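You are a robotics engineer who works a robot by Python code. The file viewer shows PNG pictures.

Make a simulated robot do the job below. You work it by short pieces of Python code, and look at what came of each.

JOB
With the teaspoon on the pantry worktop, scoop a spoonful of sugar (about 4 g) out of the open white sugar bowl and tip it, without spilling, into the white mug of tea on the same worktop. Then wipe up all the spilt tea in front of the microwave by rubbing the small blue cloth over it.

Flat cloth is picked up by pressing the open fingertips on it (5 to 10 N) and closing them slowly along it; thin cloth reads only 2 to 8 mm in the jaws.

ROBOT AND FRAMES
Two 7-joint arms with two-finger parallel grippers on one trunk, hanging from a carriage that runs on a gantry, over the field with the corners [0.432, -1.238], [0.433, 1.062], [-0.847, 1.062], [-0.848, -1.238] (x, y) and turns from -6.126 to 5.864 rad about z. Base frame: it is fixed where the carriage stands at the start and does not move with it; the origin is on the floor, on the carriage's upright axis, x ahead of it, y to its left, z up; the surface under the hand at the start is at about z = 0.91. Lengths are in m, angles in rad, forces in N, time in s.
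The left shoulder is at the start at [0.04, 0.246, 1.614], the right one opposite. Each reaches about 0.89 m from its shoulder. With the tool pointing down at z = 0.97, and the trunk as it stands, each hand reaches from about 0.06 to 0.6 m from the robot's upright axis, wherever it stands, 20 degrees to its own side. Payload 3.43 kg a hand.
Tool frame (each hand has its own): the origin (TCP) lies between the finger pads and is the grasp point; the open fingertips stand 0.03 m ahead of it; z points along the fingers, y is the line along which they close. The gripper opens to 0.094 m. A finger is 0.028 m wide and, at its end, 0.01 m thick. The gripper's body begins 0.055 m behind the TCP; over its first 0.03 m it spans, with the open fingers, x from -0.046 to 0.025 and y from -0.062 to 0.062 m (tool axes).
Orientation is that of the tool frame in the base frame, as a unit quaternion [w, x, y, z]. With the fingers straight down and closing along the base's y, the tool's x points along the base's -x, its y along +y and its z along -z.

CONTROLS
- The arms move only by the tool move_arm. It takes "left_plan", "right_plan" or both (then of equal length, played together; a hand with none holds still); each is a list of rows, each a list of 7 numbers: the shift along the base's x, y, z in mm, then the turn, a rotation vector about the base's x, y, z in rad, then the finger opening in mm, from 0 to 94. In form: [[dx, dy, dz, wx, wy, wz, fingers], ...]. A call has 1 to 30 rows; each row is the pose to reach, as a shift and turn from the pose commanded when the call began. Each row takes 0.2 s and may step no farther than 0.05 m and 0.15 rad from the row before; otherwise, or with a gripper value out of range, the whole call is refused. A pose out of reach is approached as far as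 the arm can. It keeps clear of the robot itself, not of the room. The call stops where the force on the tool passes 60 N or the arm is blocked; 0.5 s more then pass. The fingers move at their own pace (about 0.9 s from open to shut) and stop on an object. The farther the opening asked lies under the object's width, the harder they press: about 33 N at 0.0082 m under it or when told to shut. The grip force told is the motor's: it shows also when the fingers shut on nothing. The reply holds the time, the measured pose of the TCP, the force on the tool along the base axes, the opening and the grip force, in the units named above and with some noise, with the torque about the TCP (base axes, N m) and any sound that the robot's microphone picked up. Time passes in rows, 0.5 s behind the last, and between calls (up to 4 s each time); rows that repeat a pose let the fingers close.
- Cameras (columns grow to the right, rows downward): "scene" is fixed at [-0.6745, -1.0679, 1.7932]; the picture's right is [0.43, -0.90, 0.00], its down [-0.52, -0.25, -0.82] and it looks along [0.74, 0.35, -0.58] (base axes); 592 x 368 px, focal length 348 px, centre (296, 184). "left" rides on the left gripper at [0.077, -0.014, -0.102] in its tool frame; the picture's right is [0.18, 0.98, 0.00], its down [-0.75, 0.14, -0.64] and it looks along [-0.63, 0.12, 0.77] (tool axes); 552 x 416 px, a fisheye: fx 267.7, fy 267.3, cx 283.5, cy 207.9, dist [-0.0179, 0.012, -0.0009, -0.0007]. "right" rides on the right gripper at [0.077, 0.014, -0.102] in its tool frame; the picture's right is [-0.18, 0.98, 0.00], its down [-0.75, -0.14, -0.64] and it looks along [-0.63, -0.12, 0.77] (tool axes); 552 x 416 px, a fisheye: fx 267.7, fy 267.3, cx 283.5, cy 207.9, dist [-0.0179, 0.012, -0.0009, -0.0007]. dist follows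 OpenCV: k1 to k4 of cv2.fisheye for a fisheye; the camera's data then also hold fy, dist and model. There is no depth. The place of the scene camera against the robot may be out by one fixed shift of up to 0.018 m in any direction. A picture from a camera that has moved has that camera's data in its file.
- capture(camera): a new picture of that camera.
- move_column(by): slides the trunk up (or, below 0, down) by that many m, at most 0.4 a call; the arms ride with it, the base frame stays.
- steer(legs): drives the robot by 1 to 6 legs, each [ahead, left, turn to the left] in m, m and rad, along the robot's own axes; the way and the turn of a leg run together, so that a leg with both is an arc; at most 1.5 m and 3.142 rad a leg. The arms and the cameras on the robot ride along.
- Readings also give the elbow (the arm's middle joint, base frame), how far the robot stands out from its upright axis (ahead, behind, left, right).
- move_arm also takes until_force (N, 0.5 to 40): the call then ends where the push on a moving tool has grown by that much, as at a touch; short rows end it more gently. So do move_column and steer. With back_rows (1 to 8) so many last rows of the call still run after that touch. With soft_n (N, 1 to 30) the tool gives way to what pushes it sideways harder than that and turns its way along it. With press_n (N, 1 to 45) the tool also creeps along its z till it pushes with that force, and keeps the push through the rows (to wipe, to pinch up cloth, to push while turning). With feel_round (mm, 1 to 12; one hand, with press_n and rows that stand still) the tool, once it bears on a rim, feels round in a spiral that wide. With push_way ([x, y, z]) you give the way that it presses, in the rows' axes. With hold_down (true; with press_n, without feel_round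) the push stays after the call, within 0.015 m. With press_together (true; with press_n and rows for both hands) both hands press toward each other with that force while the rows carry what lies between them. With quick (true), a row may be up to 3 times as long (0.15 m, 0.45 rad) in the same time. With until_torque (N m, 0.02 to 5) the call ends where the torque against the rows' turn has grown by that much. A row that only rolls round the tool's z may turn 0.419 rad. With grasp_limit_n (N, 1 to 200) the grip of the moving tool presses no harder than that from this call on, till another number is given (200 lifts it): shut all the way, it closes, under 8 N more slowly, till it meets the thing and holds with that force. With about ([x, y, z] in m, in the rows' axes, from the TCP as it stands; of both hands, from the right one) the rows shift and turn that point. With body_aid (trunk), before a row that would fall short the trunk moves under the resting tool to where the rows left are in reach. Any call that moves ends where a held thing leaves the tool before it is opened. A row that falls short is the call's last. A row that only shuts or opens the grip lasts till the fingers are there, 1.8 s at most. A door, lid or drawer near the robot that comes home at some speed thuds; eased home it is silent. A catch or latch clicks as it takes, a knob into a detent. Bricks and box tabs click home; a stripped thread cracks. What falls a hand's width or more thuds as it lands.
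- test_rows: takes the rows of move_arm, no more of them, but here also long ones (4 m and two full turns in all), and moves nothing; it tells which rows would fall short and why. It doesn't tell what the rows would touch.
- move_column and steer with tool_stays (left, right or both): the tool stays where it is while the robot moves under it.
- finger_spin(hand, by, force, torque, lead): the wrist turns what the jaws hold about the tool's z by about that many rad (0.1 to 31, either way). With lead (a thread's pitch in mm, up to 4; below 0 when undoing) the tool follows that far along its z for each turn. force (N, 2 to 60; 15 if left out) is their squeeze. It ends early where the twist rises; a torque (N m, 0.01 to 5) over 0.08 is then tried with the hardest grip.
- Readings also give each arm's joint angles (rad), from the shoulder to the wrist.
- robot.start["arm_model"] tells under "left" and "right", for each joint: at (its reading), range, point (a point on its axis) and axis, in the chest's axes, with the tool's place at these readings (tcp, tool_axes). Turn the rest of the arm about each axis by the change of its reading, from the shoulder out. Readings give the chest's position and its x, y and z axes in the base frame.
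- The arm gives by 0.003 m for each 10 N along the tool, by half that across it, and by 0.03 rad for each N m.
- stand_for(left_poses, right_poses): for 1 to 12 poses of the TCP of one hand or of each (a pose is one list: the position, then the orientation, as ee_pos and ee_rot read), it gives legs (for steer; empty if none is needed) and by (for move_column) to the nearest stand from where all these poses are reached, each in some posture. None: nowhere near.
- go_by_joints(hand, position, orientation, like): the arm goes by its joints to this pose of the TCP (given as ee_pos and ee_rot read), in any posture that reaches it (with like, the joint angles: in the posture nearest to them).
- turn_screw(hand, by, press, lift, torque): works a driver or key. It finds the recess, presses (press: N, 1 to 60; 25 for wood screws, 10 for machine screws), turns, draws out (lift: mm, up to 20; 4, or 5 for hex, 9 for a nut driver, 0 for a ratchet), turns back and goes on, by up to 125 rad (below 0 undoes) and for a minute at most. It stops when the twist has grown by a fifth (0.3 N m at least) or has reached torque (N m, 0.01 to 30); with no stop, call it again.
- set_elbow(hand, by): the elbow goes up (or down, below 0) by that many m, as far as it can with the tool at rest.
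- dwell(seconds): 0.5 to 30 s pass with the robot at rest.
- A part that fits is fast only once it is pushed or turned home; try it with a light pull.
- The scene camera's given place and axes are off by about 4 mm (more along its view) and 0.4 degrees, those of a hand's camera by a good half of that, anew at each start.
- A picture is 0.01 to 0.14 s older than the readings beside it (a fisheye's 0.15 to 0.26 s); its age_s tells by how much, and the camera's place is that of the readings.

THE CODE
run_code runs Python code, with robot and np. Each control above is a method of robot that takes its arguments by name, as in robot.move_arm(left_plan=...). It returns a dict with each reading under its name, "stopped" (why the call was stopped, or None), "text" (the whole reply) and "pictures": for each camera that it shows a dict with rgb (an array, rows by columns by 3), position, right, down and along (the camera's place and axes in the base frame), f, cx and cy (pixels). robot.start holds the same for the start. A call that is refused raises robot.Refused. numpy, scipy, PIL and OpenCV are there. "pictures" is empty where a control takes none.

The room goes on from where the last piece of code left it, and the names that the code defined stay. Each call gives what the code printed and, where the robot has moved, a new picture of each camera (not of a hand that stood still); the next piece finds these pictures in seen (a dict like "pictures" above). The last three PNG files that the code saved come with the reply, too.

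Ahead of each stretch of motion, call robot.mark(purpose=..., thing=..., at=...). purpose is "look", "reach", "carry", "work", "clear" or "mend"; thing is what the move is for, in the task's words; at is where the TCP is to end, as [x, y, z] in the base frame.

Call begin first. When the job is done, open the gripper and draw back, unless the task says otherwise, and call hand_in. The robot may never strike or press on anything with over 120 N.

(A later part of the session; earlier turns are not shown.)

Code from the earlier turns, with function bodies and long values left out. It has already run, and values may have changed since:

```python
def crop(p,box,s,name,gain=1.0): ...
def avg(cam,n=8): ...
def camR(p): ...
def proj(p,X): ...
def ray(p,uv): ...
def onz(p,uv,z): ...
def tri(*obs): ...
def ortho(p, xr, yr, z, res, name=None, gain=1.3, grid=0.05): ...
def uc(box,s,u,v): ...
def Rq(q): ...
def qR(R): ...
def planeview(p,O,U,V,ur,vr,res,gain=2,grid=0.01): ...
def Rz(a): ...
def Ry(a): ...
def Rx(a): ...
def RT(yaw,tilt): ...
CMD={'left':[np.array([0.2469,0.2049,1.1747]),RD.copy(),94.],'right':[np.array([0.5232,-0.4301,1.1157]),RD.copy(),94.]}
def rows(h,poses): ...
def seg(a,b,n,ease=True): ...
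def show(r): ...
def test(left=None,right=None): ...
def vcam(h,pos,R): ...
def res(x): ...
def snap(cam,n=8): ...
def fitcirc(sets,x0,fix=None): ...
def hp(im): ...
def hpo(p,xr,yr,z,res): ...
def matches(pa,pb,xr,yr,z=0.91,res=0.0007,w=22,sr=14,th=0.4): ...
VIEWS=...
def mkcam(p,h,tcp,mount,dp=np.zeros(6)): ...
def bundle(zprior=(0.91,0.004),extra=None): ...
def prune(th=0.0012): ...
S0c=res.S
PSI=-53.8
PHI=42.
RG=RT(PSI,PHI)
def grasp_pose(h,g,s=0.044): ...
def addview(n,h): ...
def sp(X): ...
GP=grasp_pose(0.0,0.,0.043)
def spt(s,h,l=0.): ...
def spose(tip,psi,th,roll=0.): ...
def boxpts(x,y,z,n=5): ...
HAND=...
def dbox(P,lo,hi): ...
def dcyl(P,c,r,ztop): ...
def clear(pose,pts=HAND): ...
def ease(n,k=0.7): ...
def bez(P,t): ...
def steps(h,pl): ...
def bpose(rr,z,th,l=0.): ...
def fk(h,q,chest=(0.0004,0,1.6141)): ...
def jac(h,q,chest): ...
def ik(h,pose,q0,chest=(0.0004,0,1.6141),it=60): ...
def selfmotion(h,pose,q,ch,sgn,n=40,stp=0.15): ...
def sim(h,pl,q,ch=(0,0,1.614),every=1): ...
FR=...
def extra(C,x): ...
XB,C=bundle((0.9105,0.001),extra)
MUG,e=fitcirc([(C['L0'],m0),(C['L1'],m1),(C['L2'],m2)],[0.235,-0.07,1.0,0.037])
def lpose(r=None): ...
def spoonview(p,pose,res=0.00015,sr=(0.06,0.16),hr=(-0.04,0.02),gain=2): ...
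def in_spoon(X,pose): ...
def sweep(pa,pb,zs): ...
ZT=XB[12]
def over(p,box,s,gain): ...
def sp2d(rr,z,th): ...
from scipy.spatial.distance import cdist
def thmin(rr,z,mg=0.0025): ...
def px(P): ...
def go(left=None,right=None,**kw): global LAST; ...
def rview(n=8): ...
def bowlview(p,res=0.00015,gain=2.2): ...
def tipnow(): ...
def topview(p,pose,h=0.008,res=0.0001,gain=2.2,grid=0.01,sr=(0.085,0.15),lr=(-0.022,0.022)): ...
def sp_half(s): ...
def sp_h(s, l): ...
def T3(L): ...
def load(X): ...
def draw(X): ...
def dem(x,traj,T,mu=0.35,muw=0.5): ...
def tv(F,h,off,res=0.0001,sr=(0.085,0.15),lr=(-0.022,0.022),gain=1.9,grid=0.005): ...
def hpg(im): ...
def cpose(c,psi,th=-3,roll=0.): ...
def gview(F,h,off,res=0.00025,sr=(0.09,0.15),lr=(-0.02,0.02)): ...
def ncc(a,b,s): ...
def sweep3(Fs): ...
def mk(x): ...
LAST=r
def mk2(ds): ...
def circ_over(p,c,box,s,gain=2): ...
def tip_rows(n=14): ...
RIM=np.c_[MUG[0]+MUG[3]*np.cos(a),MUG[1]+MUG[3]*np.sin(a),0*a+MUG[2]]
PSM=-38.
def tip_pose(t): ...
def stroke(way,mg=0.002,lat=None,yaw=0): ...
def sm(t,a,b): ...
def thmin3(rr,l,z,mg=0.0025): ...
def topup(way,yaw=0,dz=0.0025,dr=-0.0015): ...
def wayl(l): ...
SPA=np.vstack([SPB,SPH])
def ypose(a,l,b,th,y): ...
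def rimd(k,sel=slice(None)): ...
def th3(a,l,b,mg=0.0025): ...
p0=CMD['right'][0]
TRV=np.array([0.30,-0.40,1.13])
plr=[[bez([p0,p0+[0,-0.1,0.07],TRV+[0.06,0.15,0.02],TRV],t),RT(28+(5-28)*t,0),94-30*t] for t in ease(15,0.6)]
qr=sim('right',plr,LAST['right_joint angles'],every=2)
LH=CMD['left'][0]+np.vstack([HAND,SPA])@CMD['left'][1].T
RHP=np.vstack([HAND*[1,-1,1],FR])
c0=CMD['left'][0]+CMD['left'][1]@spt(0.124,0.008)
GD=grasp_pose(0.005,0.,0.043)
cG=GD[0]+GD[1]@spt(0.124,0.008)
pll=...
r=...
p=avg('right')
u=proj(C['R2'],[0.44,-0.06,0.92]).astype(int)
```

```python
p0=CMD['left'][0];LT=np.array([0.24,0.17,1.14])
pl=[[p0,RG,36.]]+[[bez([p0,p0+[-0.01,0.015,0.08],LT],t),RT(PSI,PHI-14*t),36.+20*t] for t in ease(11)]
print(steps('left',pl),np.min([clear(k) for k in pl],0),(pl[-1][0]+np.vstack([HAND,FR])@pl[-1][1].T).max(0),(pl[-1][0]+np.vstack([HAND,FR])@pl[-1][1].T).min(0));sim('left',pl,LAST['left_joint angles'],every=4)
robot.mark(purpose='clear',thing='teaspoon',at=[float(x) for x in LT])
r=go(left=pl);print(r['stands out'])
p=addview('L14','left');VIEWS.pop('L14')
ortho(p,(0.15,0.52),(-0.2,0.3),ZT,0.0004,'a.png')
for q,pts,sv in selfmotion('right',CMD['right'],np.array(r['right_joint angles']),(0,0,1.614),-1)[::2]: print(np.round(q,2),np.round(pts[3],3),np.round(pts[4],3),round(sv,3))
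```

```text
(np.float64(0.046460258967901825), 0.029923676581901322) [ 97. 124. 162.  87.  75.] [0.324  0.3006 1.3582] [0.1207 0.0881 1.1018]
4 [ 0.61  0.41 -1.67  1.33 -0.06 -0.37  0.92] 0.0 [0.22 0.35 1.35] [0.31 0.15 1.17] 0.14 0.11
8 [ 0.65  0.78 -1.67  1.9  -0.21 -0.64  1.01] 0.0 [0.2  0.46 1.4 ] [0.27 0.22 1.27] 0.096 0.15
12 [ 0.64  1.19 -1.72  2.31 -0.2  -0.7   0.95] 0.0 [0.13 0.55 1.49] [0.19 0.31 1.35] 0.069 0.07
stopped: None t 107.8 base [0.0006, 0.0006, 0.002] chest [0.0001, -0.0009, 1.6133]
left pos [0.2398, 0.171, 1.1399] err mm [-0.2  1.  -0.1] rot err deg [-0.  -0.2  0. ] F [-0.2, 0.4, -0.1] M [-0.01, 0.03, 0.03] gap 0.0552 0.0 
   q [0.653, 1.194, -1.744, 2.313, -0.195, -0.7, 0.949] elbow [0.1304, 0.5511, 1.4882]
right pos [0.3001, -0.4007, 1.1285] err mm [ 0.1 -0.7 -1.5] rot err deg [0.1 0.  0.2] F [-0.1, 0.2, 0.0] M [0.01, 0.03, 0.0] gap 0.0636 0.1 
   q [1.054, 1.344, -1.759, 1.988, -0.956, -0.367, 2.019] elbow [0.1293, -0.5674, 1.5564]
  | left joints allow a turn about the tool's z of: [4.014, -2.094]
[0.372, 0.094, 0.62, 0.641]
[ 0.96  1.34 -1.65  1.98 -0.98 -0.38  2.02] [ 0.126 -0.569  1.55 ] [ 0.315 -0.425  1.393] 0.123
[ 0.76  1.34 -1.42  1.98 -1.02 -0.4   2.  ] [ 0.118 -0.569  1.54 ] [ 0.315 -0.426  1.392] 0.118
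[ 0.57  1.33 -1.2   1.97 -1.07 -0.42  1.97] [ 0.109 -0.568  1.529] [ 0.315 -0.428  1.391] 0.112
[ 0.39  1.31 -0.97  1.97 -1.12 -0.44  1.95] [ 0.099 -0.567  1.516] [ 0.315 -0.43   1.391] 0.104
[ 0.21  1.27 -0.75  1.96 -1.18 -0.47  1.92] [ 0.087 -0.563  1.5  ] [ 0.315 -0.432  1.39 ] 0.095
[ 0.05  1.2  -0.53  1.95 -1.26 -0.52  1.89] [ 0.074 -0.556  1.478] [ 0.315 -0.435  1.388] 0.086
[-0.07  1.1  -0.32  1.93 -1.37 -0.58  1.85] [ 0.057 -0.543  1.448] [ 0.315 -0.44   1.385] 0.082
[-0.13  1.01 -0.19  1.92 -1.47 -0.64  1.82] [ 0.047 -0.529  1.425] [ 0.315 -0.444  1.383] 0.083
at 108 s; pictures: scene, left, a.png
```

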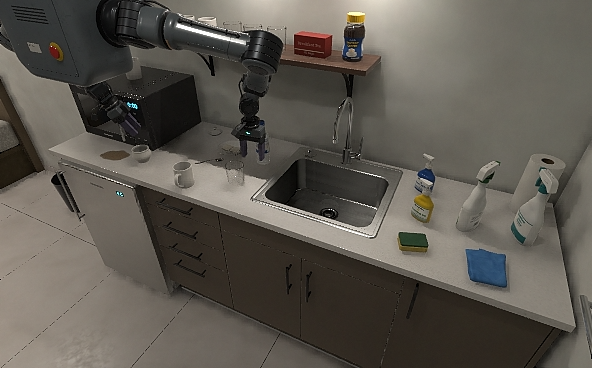

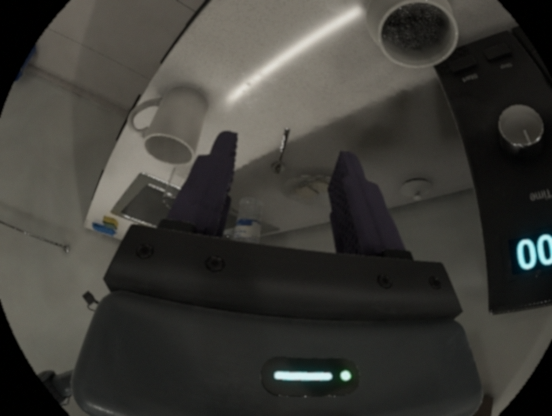

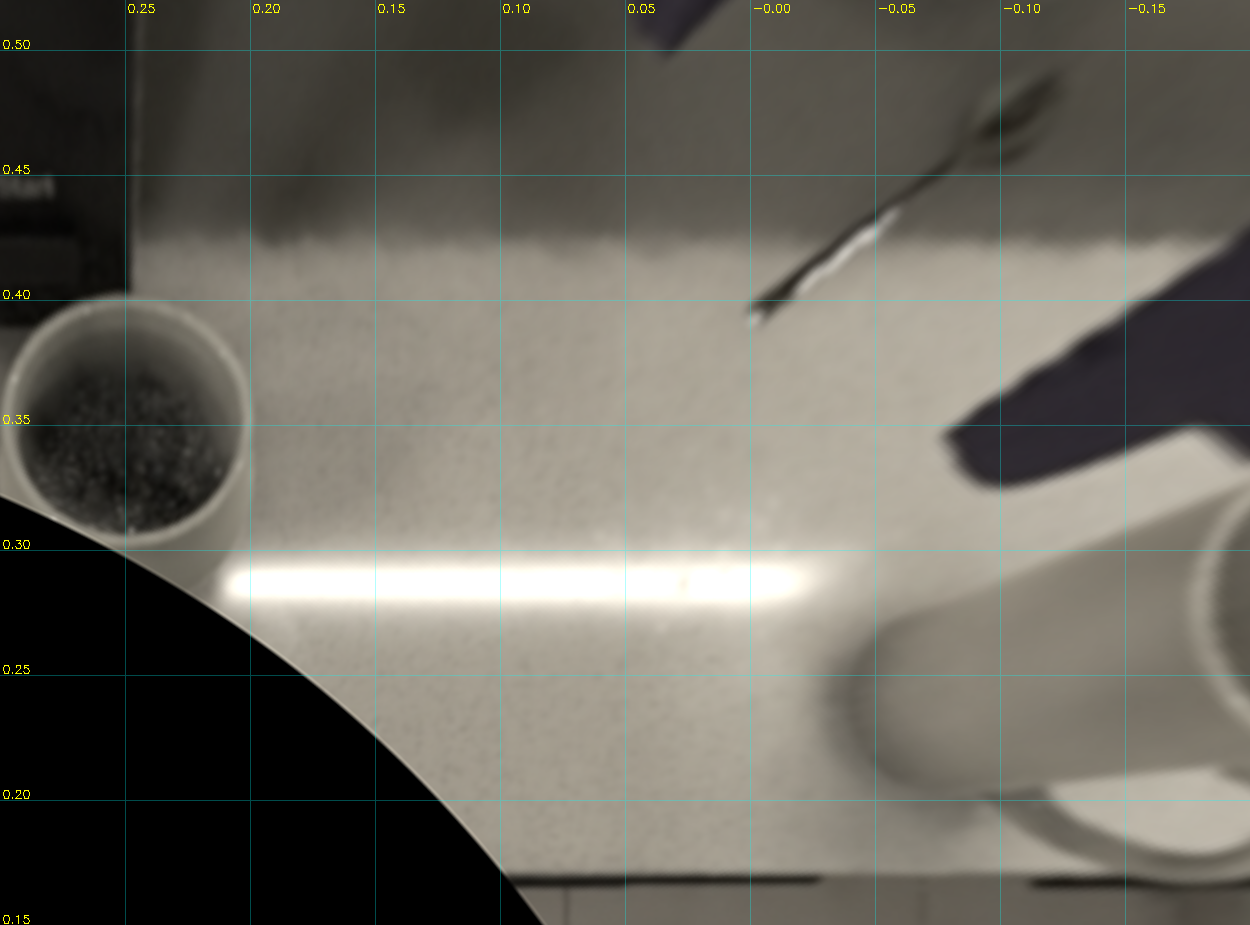

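```python
print(proj(p,[0.22,-0.39,1.24]))
CL=np.array([0.295,-1.282])
ch=(-0.02,-0.77,1.614);a=[CMD['right'][0]+[-0.02,-0.77,0],CMD['right'][1],64]
sim('right',seg(a,[np.array([*CL,1.03]),RT(5,0),64],3)+[[np.array([*CL,0.95]),RT(5,0),64]],LAST['right_joint angles'],ch)
def drive(legs,**kw):
    global LAST
    b0_=np.array(LAST['robot x, y, heading']);r=robot.steer(legs=legs,**kw);LAST=r;b1_=np.array(r['robot x, y, heading']);R=Rz(np.degrees(b1_[2]-b0_[2]))
    for h in CMD: CMD[h]=[R@(CMD[h][0]-[*b0_[:2],0])+[*b1_[:2],0],R@CMD[h][1],CMD[h][2]]
    show(r);print(r['stands out']);return r
robot.mark(purpose='reach',thing='small blue cloth',at=[float(CL[0]),float(CL[1]),0.947])
r=drive([[-0.02,-0.77,0]])
p=addview('R3','right');VIEWS.pop('R3')
ortho(p,(0.1,0.6),(-1.6,-0.9),0.915,0.0006,'c.png',1.6)
```

```text
[ 91.0408 297.289 ]
1 [ 1.01  1.33 -1.78  1.86 -0.86 -0.32  1.91] 0.0 [ 0.11 -1.34  1.55] [ 0.29 -1.22  1.37] 0.136 0.13
2 [ 0.96  1.29 -1.82  1.64 -0.74 -0.22  1.77] 0.0 [ 0.12 -1.33  1.54] [ 0.3  -1.27  1.32] 0.143 0.22
3 [ 0.91  1.24 -1.84  1.48 -0.67 -0.13  1.69] 0.0 [ 0.13 -1.33  1.52] [ 0.3  -1.29  1.3 ] 0.133 0.16
4 [ 0.79  1.03 -1.88  1.18 -0.51 -0.04  1.68] 0.0 [ 0.16 -1.29  1.47] [ 0.3  -1.28  1.22] 0.113 0.3
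stopped: None t 111.9 base [-0.0196, -0.7708, -0.002] chest [-0.0213, -0.7736, 1.6128]
left pos [0.2196, -0.6039, 1.1402] err mm [-0.9 -1.5  0.2] rot err deg [ 0.1 -0.1  0.1] F [-0.4, -0.2, 0.9] M [-0.03, -0.01, -0.02] gap 0.0552 0.1 
   q [0.654, 1.194, -1.742, 2.311, -0.199, -0.7, 0.949] elbow [0.1087, -0.2276, 1.4877]
right pos [0.2772, -1.1747, 1.1311] err mm [-1.  -2.1  1.1] rot err deg [0.1 0.  0.3] F [0.2, -0.5, 0.7] M [0.02, -0.04, 0.04] gap 0.0636 0.0 
   q [1.054, 1.344, -1.759, 1.99, -0.956, -0.367, 2.021] elbow [0.107, -1.3426, 1.555]
[0.372, 0.094, 0.619, 0.641]
at 112 s; pictures: scene, right, left, c.png
```

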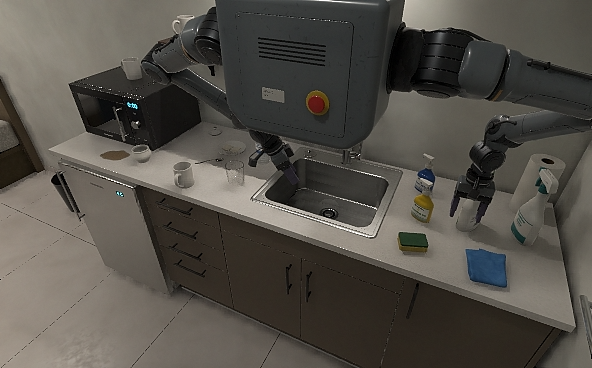

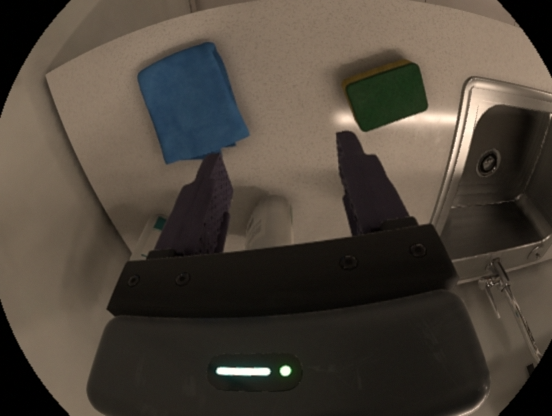

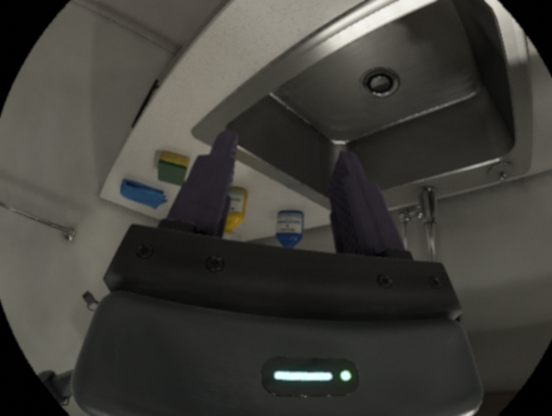

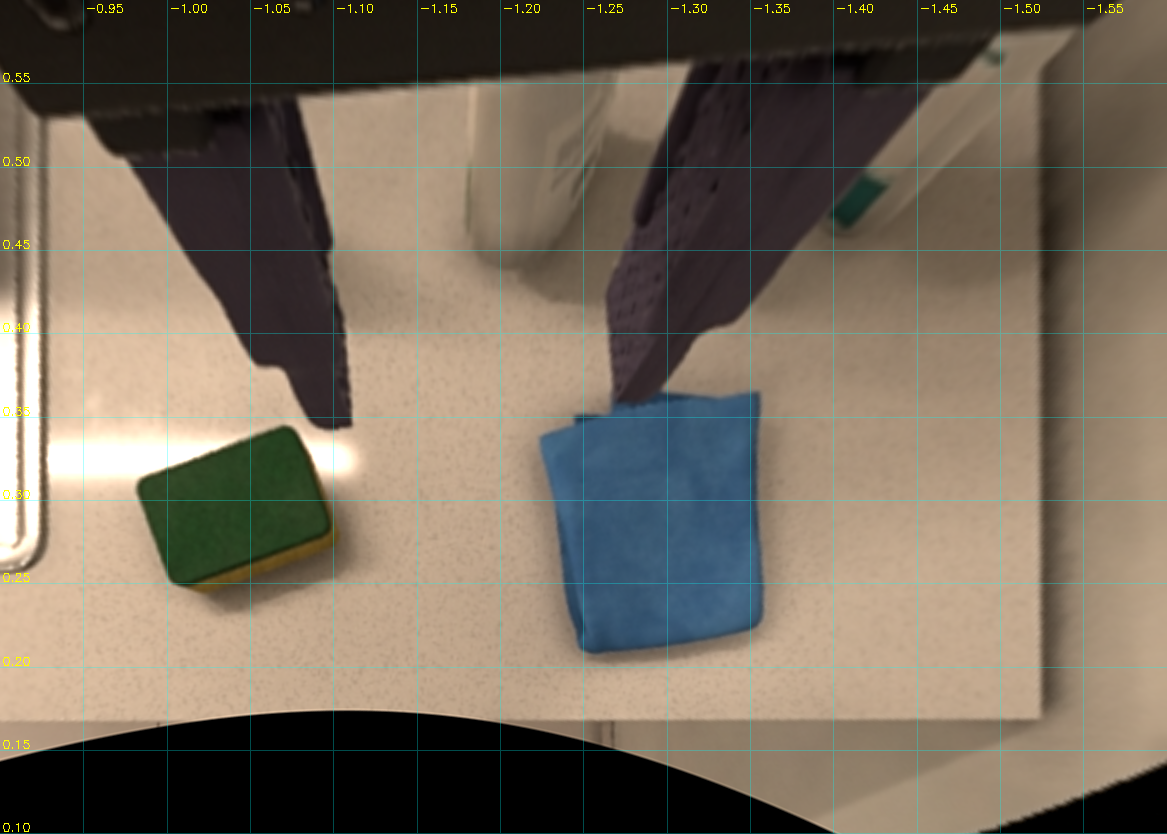

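```python
CL=np.array([0.282,-1.292]);RC=RT(5,0);p0=CMD['right'][0];e=np.array([*CL,0.975])
r=go(right=[[bez([p0,e+[0,0.01,0.08],e],t),RC,64+10*min(1,2*t)] for t in ease(8)])
p=addview('R4','right');VIEWS.pop('R4')
crop(p,(130,10,420,230),4.5,'a.png',1.8)
pL=addview('L15','left');VIEWS.pop('L15');crop(pL,(90,150,200,260),8,'b.png',1.6)
for X in ([0.208,-1.25],[0.364,-1.355],[0.338,-1.224],[0.225,-1.356]):
    u=proj(C['R3'],[*X,0.915]);print([np.round((proj(p,onz(C['R3'],u,z))-[130,10])*4.5) for z in (0.911,0.92,0.93)])
```

```text
stopped: None t 113.9 base [-0.0196, -0.7706, -0.002] chest [-0.0212, -0.7733, 1.6126]
left pos [0.2199, -0.6036, 1.1404] err mm [-0.6 -1.2  0.4] rot err deg [ 0.1 -0.1  0.1] F [-0.1, -1.1, 0.2] M [0.04, -0.01, 0.03] gap 0.0552 0.0 
   q [0.654, 1.194, -1.742, 2.313, -0.199, -0.698, 0.951] elbow [0.1103, -0.222, 1.4871]
right pos [0.2819, -1.2947, 0.9757] err mm [-0.1 -2.7  0.7] rot err deg [0.1 0.1 0. ] F [-0.1, 0.1, 0.3] M [-0.01, 0.0, -0.01] gap 0.0736 0.0 
   q [0.812, 1.126, -1.869, 1.299, -0.538, -0.066, 1.67] elbow [0.1412, -1.3113, 1.4884]
  | right joints allow a turn about the tool's z of: [1.571, -4.887]
[array([952.,  74.]), array([984.,  74.]), array([1025.,   75.])]
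[array([412., 994.]), array([ 425., 1008.]), array([ 440., 1026.])]
[array([1091.,  840.]), array([1115.,  853.]), array([1144.,  869.])]
[array([199., 289.]), array([209., 290.]), array([222., 290.])]
at 114 s; pictures: scene, right, a.png, b.png
```

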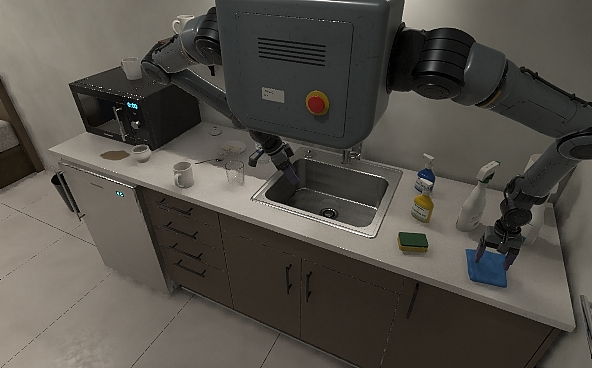

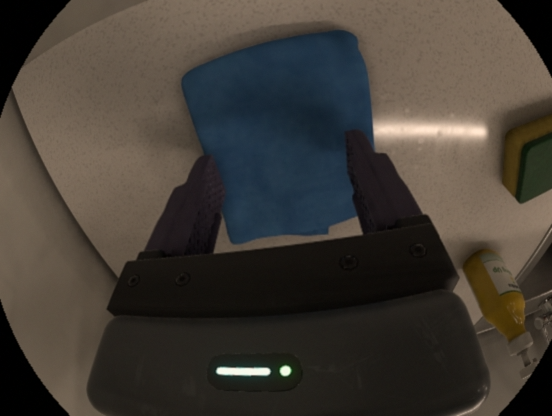

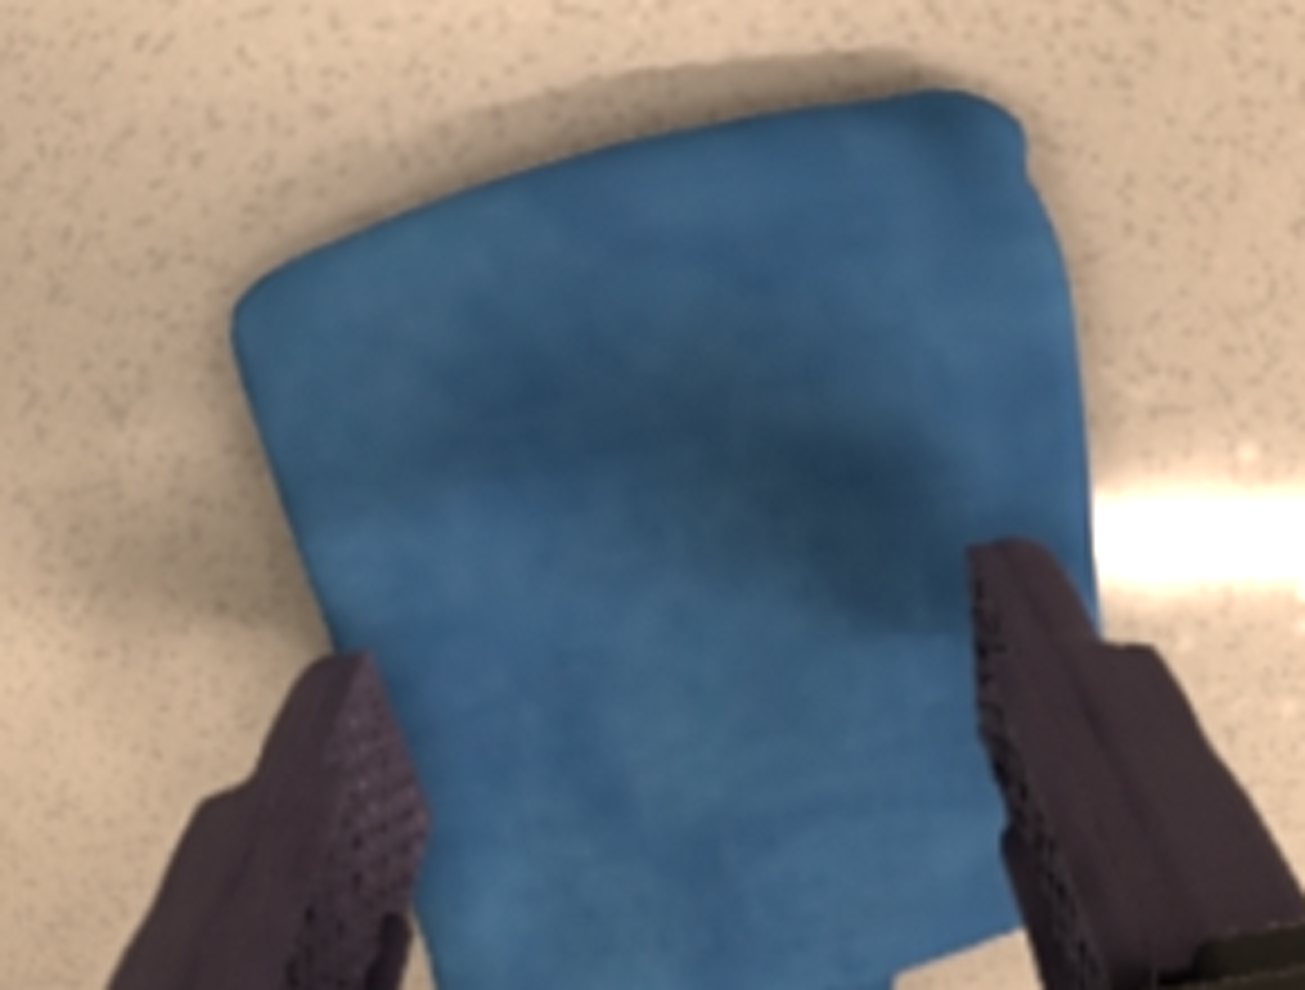

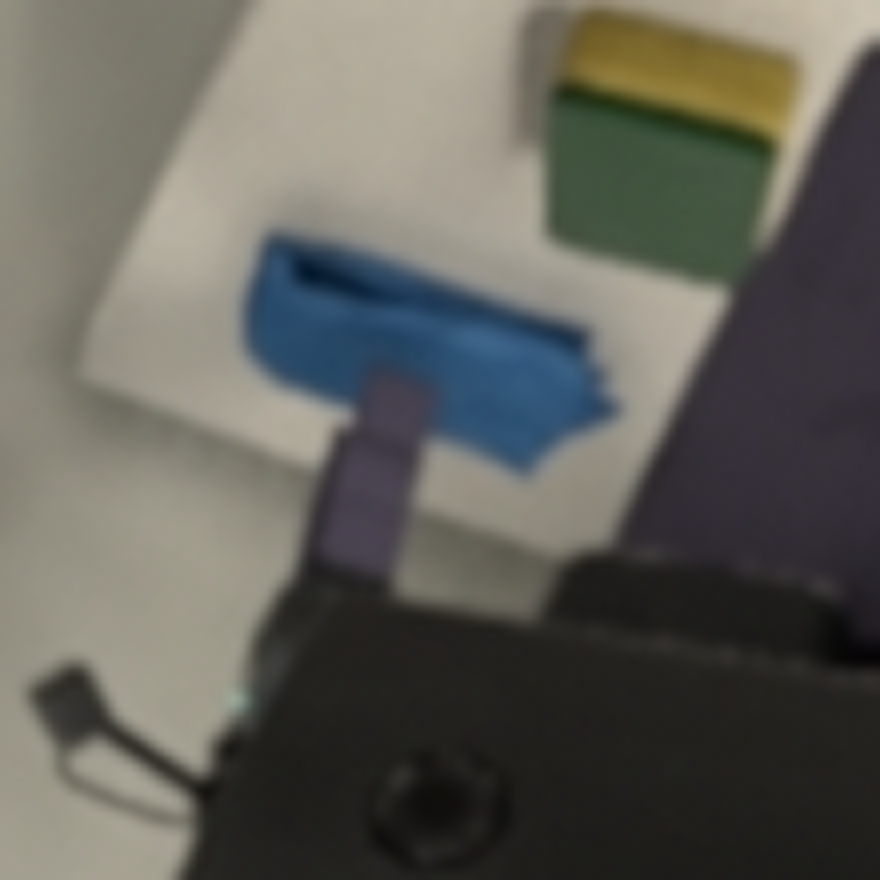

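```python
CLc=CL+[0,0.002]
r=go(right=[[np.array([*CLc,z]),RC,74.] for z in (0.970,0.965,0.960,0.956,0.953,0.951,0.949,0.9475,0.946,0.9445,0.943,0.9415,0.940,0.939)],until_force=4)
crop(avg('right'),(130,30,420,250),4.5,'a.png',1.8)
```

```text
stopped: stopped in row 8 (right hand): the force on the tool changed by as much as was asked; the commanded pose now lies on the row's line, as far along as the tool got t 115.9 base [-0.0196, -0.7706, -0.002] chest [-0.0211, -0.7734, 1.6125]
left pos [0.2199, -0.6037, 1.1402] err mm [-0.6 -1.3  0.2] rot err deg [ 0.1 -0.1  0.1] F [0.5, 0.3, 0.4] M [-0.03, -0.01, -0.03] gap 0.0552 0.1 
   q [0.654, 1.194, -1.742, 2.311, -0.199, -0.698, 0.951] elbow [0.1103, -0.222, 1.4871]
right pos [0.2824, -1.2929, 0.9534] err mm [ 0.4 -2.9 -0. ] rot err deg [-0.   0.1  0. ] F [0.0, -0.1, 2.5] M [0.02, -0.02, -0.03] gap 0.0733 0.0 
   q [0.768, 1.066, -1.862, 1.216, -0.506, -0.047, 1.667] elbow [0.1442, -1.3029, 1.4701]
  | right joints allow a turn about the tool's z of: [1.571, -4.887]
  | stopped in row 8 (right hand): the force on the tool changed by as much as was asked; the commanded pose now lies on the row's line, as far along as the tool got
at 116 s; pictures: scene, right, a.png
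```

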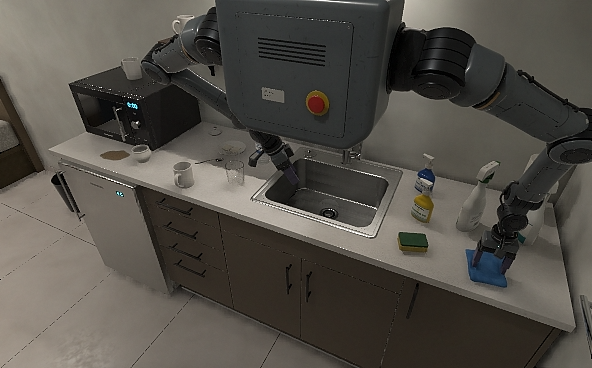

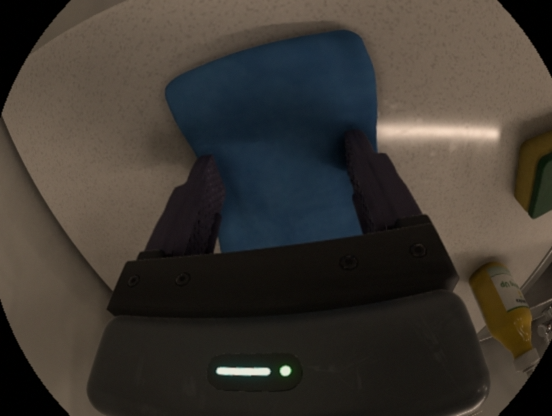

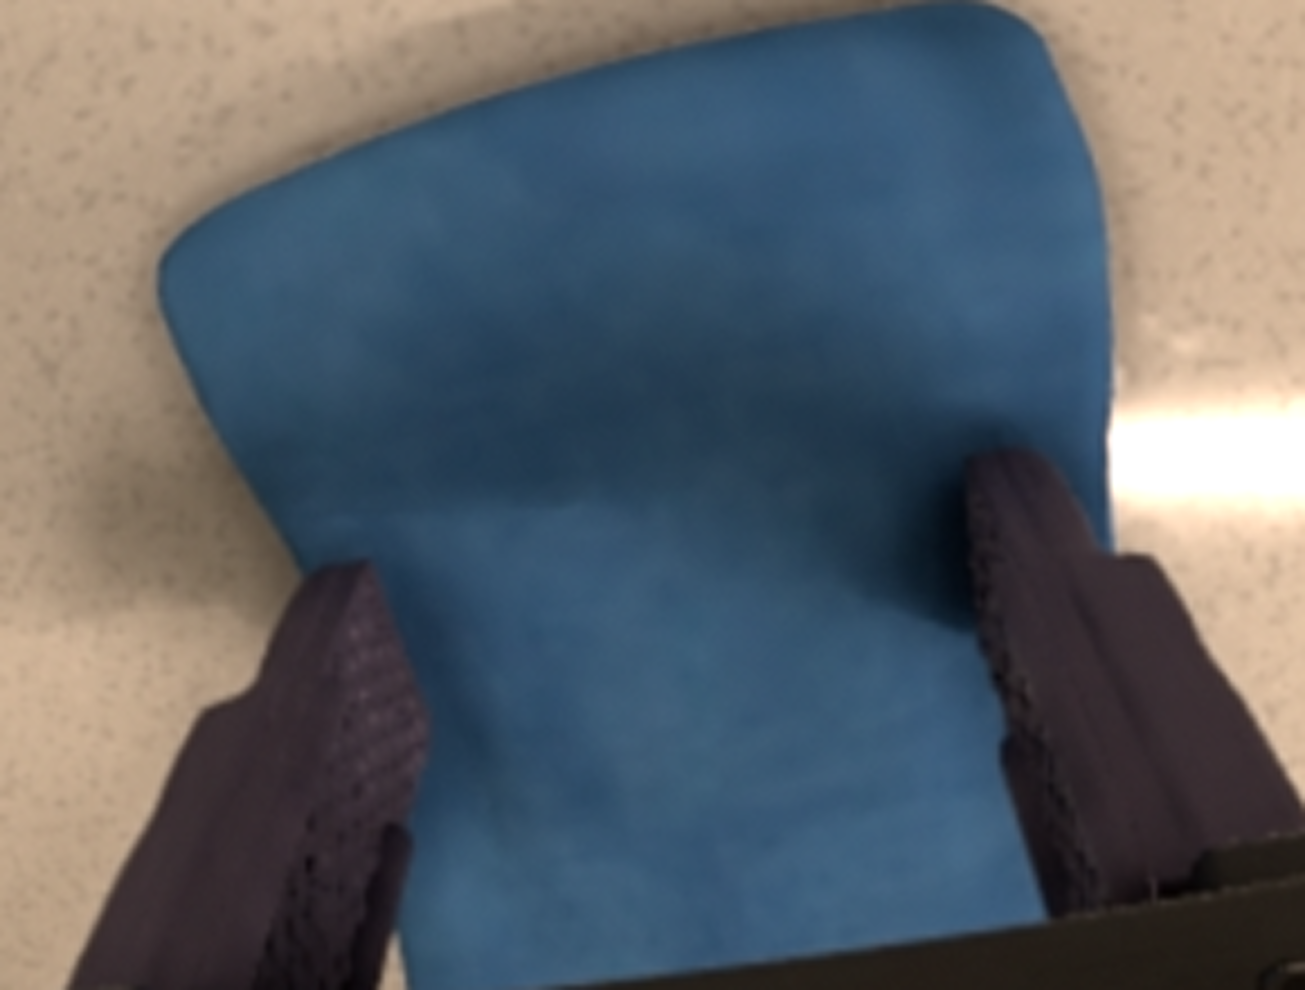

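```python
p0=CMD['right'][0]
robot.mark(purpose='work',thing='pinch up the small blue cloth',at=[float(x) for x in p0])
r=go(right=[[p0,RC,g_] for g_ in [74,74,74,69,63,57,51,45,39,33,27,21,14,7,0,0]],press_n=8)
CMD['right'][0]=np.array([*p0[:2],r['right_ee_pos'][2]])
crop(avg('right'),(130,30,420,250),4.5,'a.png',1.8);crop(avg('left'),(90,150,200,260),8,'b.png',1.6);crop(avg('scene'),(440,215,540,305),9,'c.png',1.3)
```

```text
stopped: None t 121.5 base [-0.0196, -0.7706, -0.002] chest [-0.0211, -0.7736, 1.6126]
left pos [0.2201, -0.6041, 1.1403] err mm [-0.4 -1.7  0.3] rot err deg [-0.1 -0.3 -0. ] F [-0.1, 0.1, 0.0] M [-0.02, -0.01, 0.01] gap 0.0552 0.0 
   q [0.654, 1.194, -1.742, 2.313, -0.199, -0.698, 0.951] elbow [0.1103, -0.222, 1.4871]
right pos [0.2834, -1.292, 0.9518] err mm [ 1.4 -2.  -1.6] rot err deg [ 0.  -0.3  0.2] F [-0.4, -0.3, 8.8] M [0.05, 0.04, 0.07] gap 0.0205 30.2 
   q [0.759, 1.061, -1.857, 1.206, -0.501, -0.045, 1.662] elbow [0.1428, -1.3006, 1.4706]
  | left_mean force: [0.01, 0.09, -0.02]
  | right_mean force: [-0.3, 0.06, 7.46]
  | right joints allow a turn about the tool's z of: [1.571, -4.887]
at 122 s; pictures: scene, right, a.png, b.png, c.png
```

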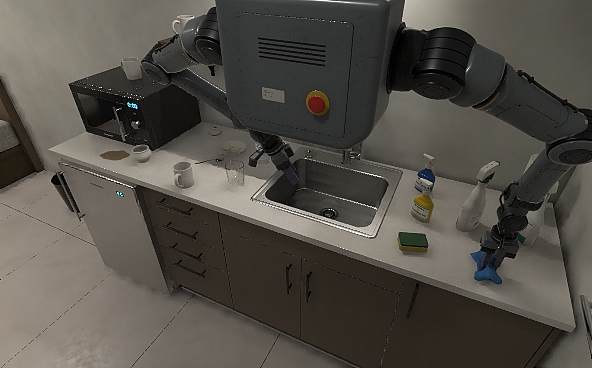

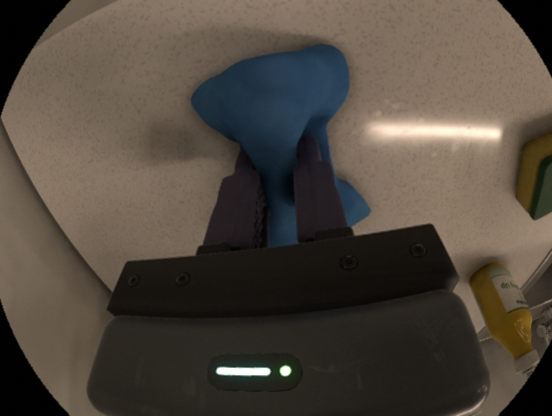

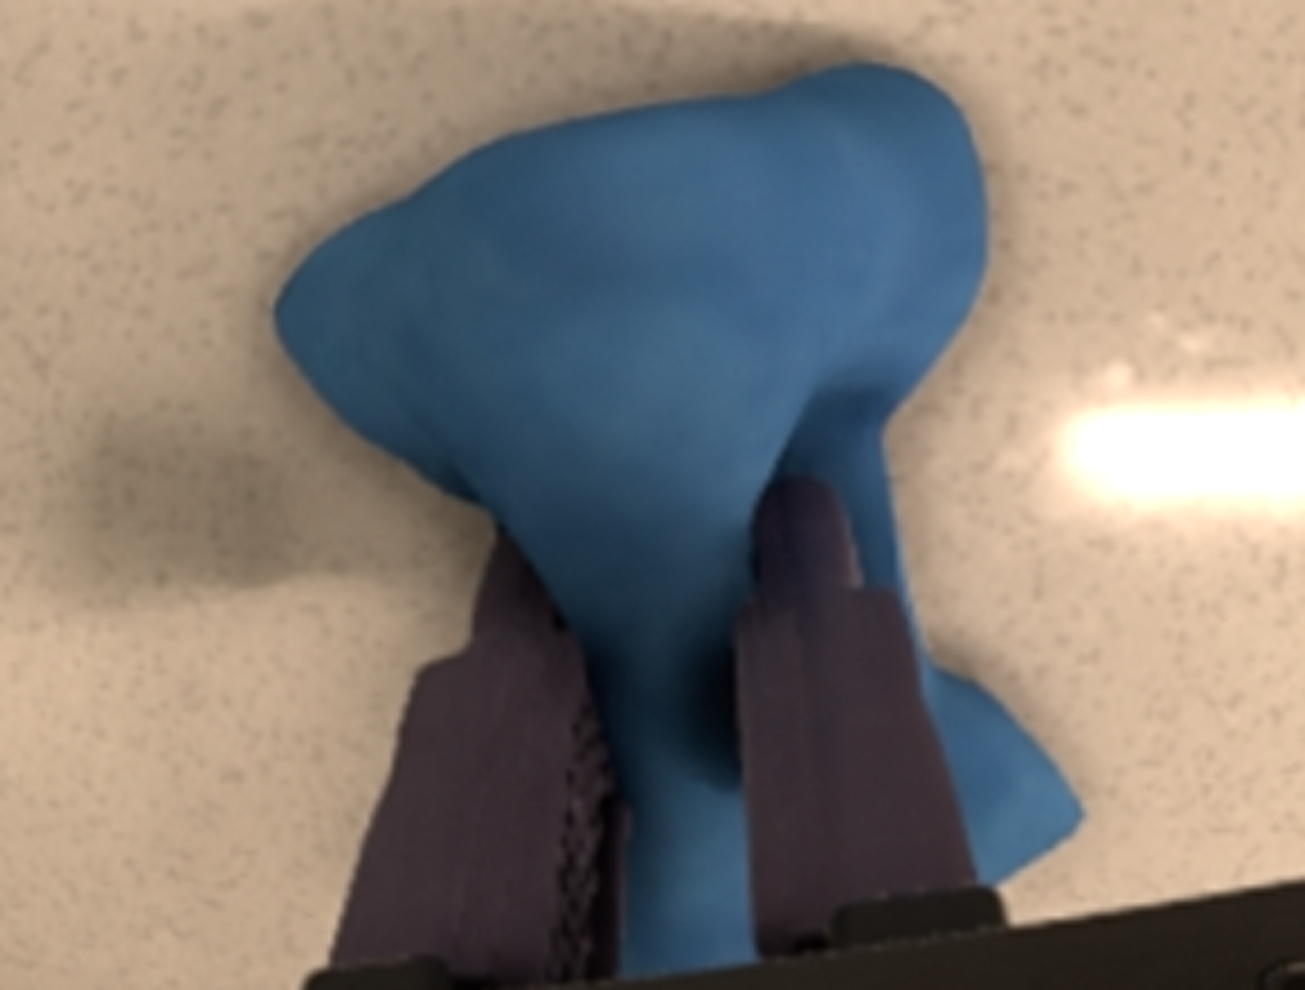

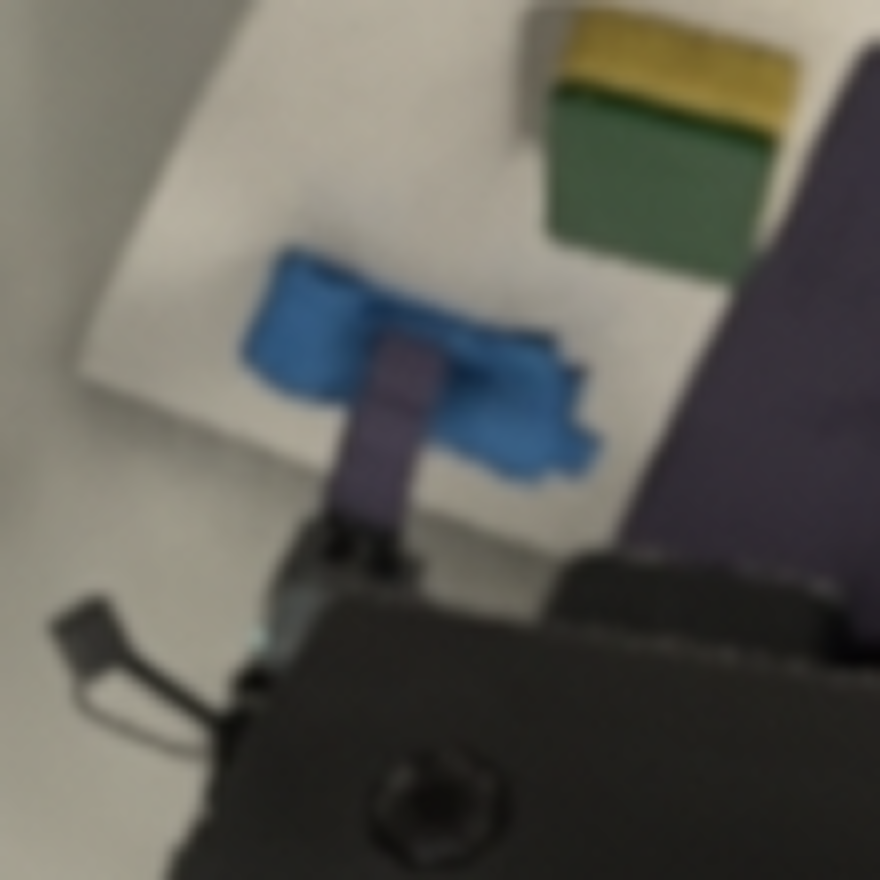

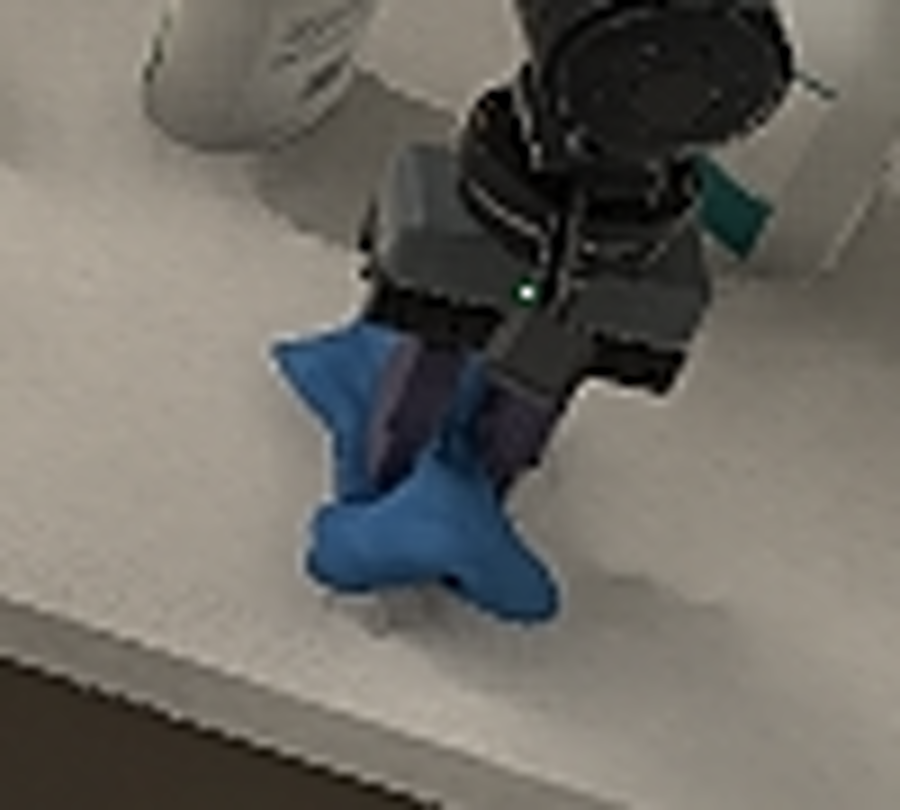

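```python
p0=CMD['right'][0];e=np.array([0.232,-1.10,1.13])
robot.mark(purpose='carry',thing='small blue cloth to the spilt tea',at=[0.275,0.47,0.955])
pl=[[bez([p0,p0+[0,0,0.12],e],t),RT(5-5*t,12*t*t),0.] for t in ease(12,0.8)];print(steps('right',pl));sim('right',pl,LAST['right_joint angles'],(-0.02,-0.772,1.613),every=4)
r=go(right=pl)
crop(avg('right'),(130,30,420,250),4.5,'a.png',1.8);crop(avg('left'),(40,170,220,330),6,'b.png',1.6)
S2=avg('scene');crop(S2,(0,0,200,260),4,'c.png',1.4)
print([onz(S0c,uv,0) for uv in [(45,171),(0,190)]],[onz(S0c,uv,0.91) for uv in [(48,149),(86,132)]])
```

```text
(np.float64(0.03381058535766196), 0.03332280550126044)
4 [ 0.85  1.24 -1.83  1.5  -0.59 -0.16  1.72] 0.0 [ 0.12 -1.33  1.51] [ 0.28 -1.29  1.28] 0.136 0.1
8 [ 0.9   1.41 -1.79  1.98 -0.64 -0.45  1.9 ] 0.0 [ 0.08 -1.35  1.56] [ 0.24 -1.22  1.35] 0.113 0.12
12 [ 0.88  1.37 -1.8   2.26 -0.62 -0.75  2.08] 0.0 [ 0.09 -1.34  1.55] [ 0.21 -1.15  1.38] 0.068 0.04
stopped: None t 124.4 base [-0.0196, -0.7706, -0.002] chest [-0.0195, -0.7734, 1.6143]
left pos [0.2199, -0.6036, 1.1403] err mm [-0.6 -1.2  0.3] rot err deg [0.1 0.  0. ] F [-0.2, 0.7, -0.2] M [0.0, 0.02, 0.01] gap 0.0552 0.0 
   q [0.654, 1.192, -1.742, 2.309, -0.195, -0.698, 0.948] elbow [0.1121, -0.2242, 1.4885]
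right pos [0.2328, -1.1026, 1.1269] err mm [ 0.8 -2.6 -3.1] rot err deg [ 0.2 -0.1  0.4] F [0.5, 0.5, -0.7] M [0.07, 0.05, 0.13] gap 0.0202 28.1 
   q [0.864, 1.368, -1.801, 2.243, -0.599, -0.747, 2.049] elbow [0.0881, -1.3458, 1.5449]
  | right joints allow a turn about the tool's z of: [0.873, -5.061]
[array([0.7787, 2.2674, 0.    ]), array([0.4132, 2.3295, 0.    ])] [array([0.1773, 0.7677, 0.91  ]), array([0.3934, 0.7596, 0.91  ])]
at 124 s; pictures: scene, right, a.png, b.png, c.png
```

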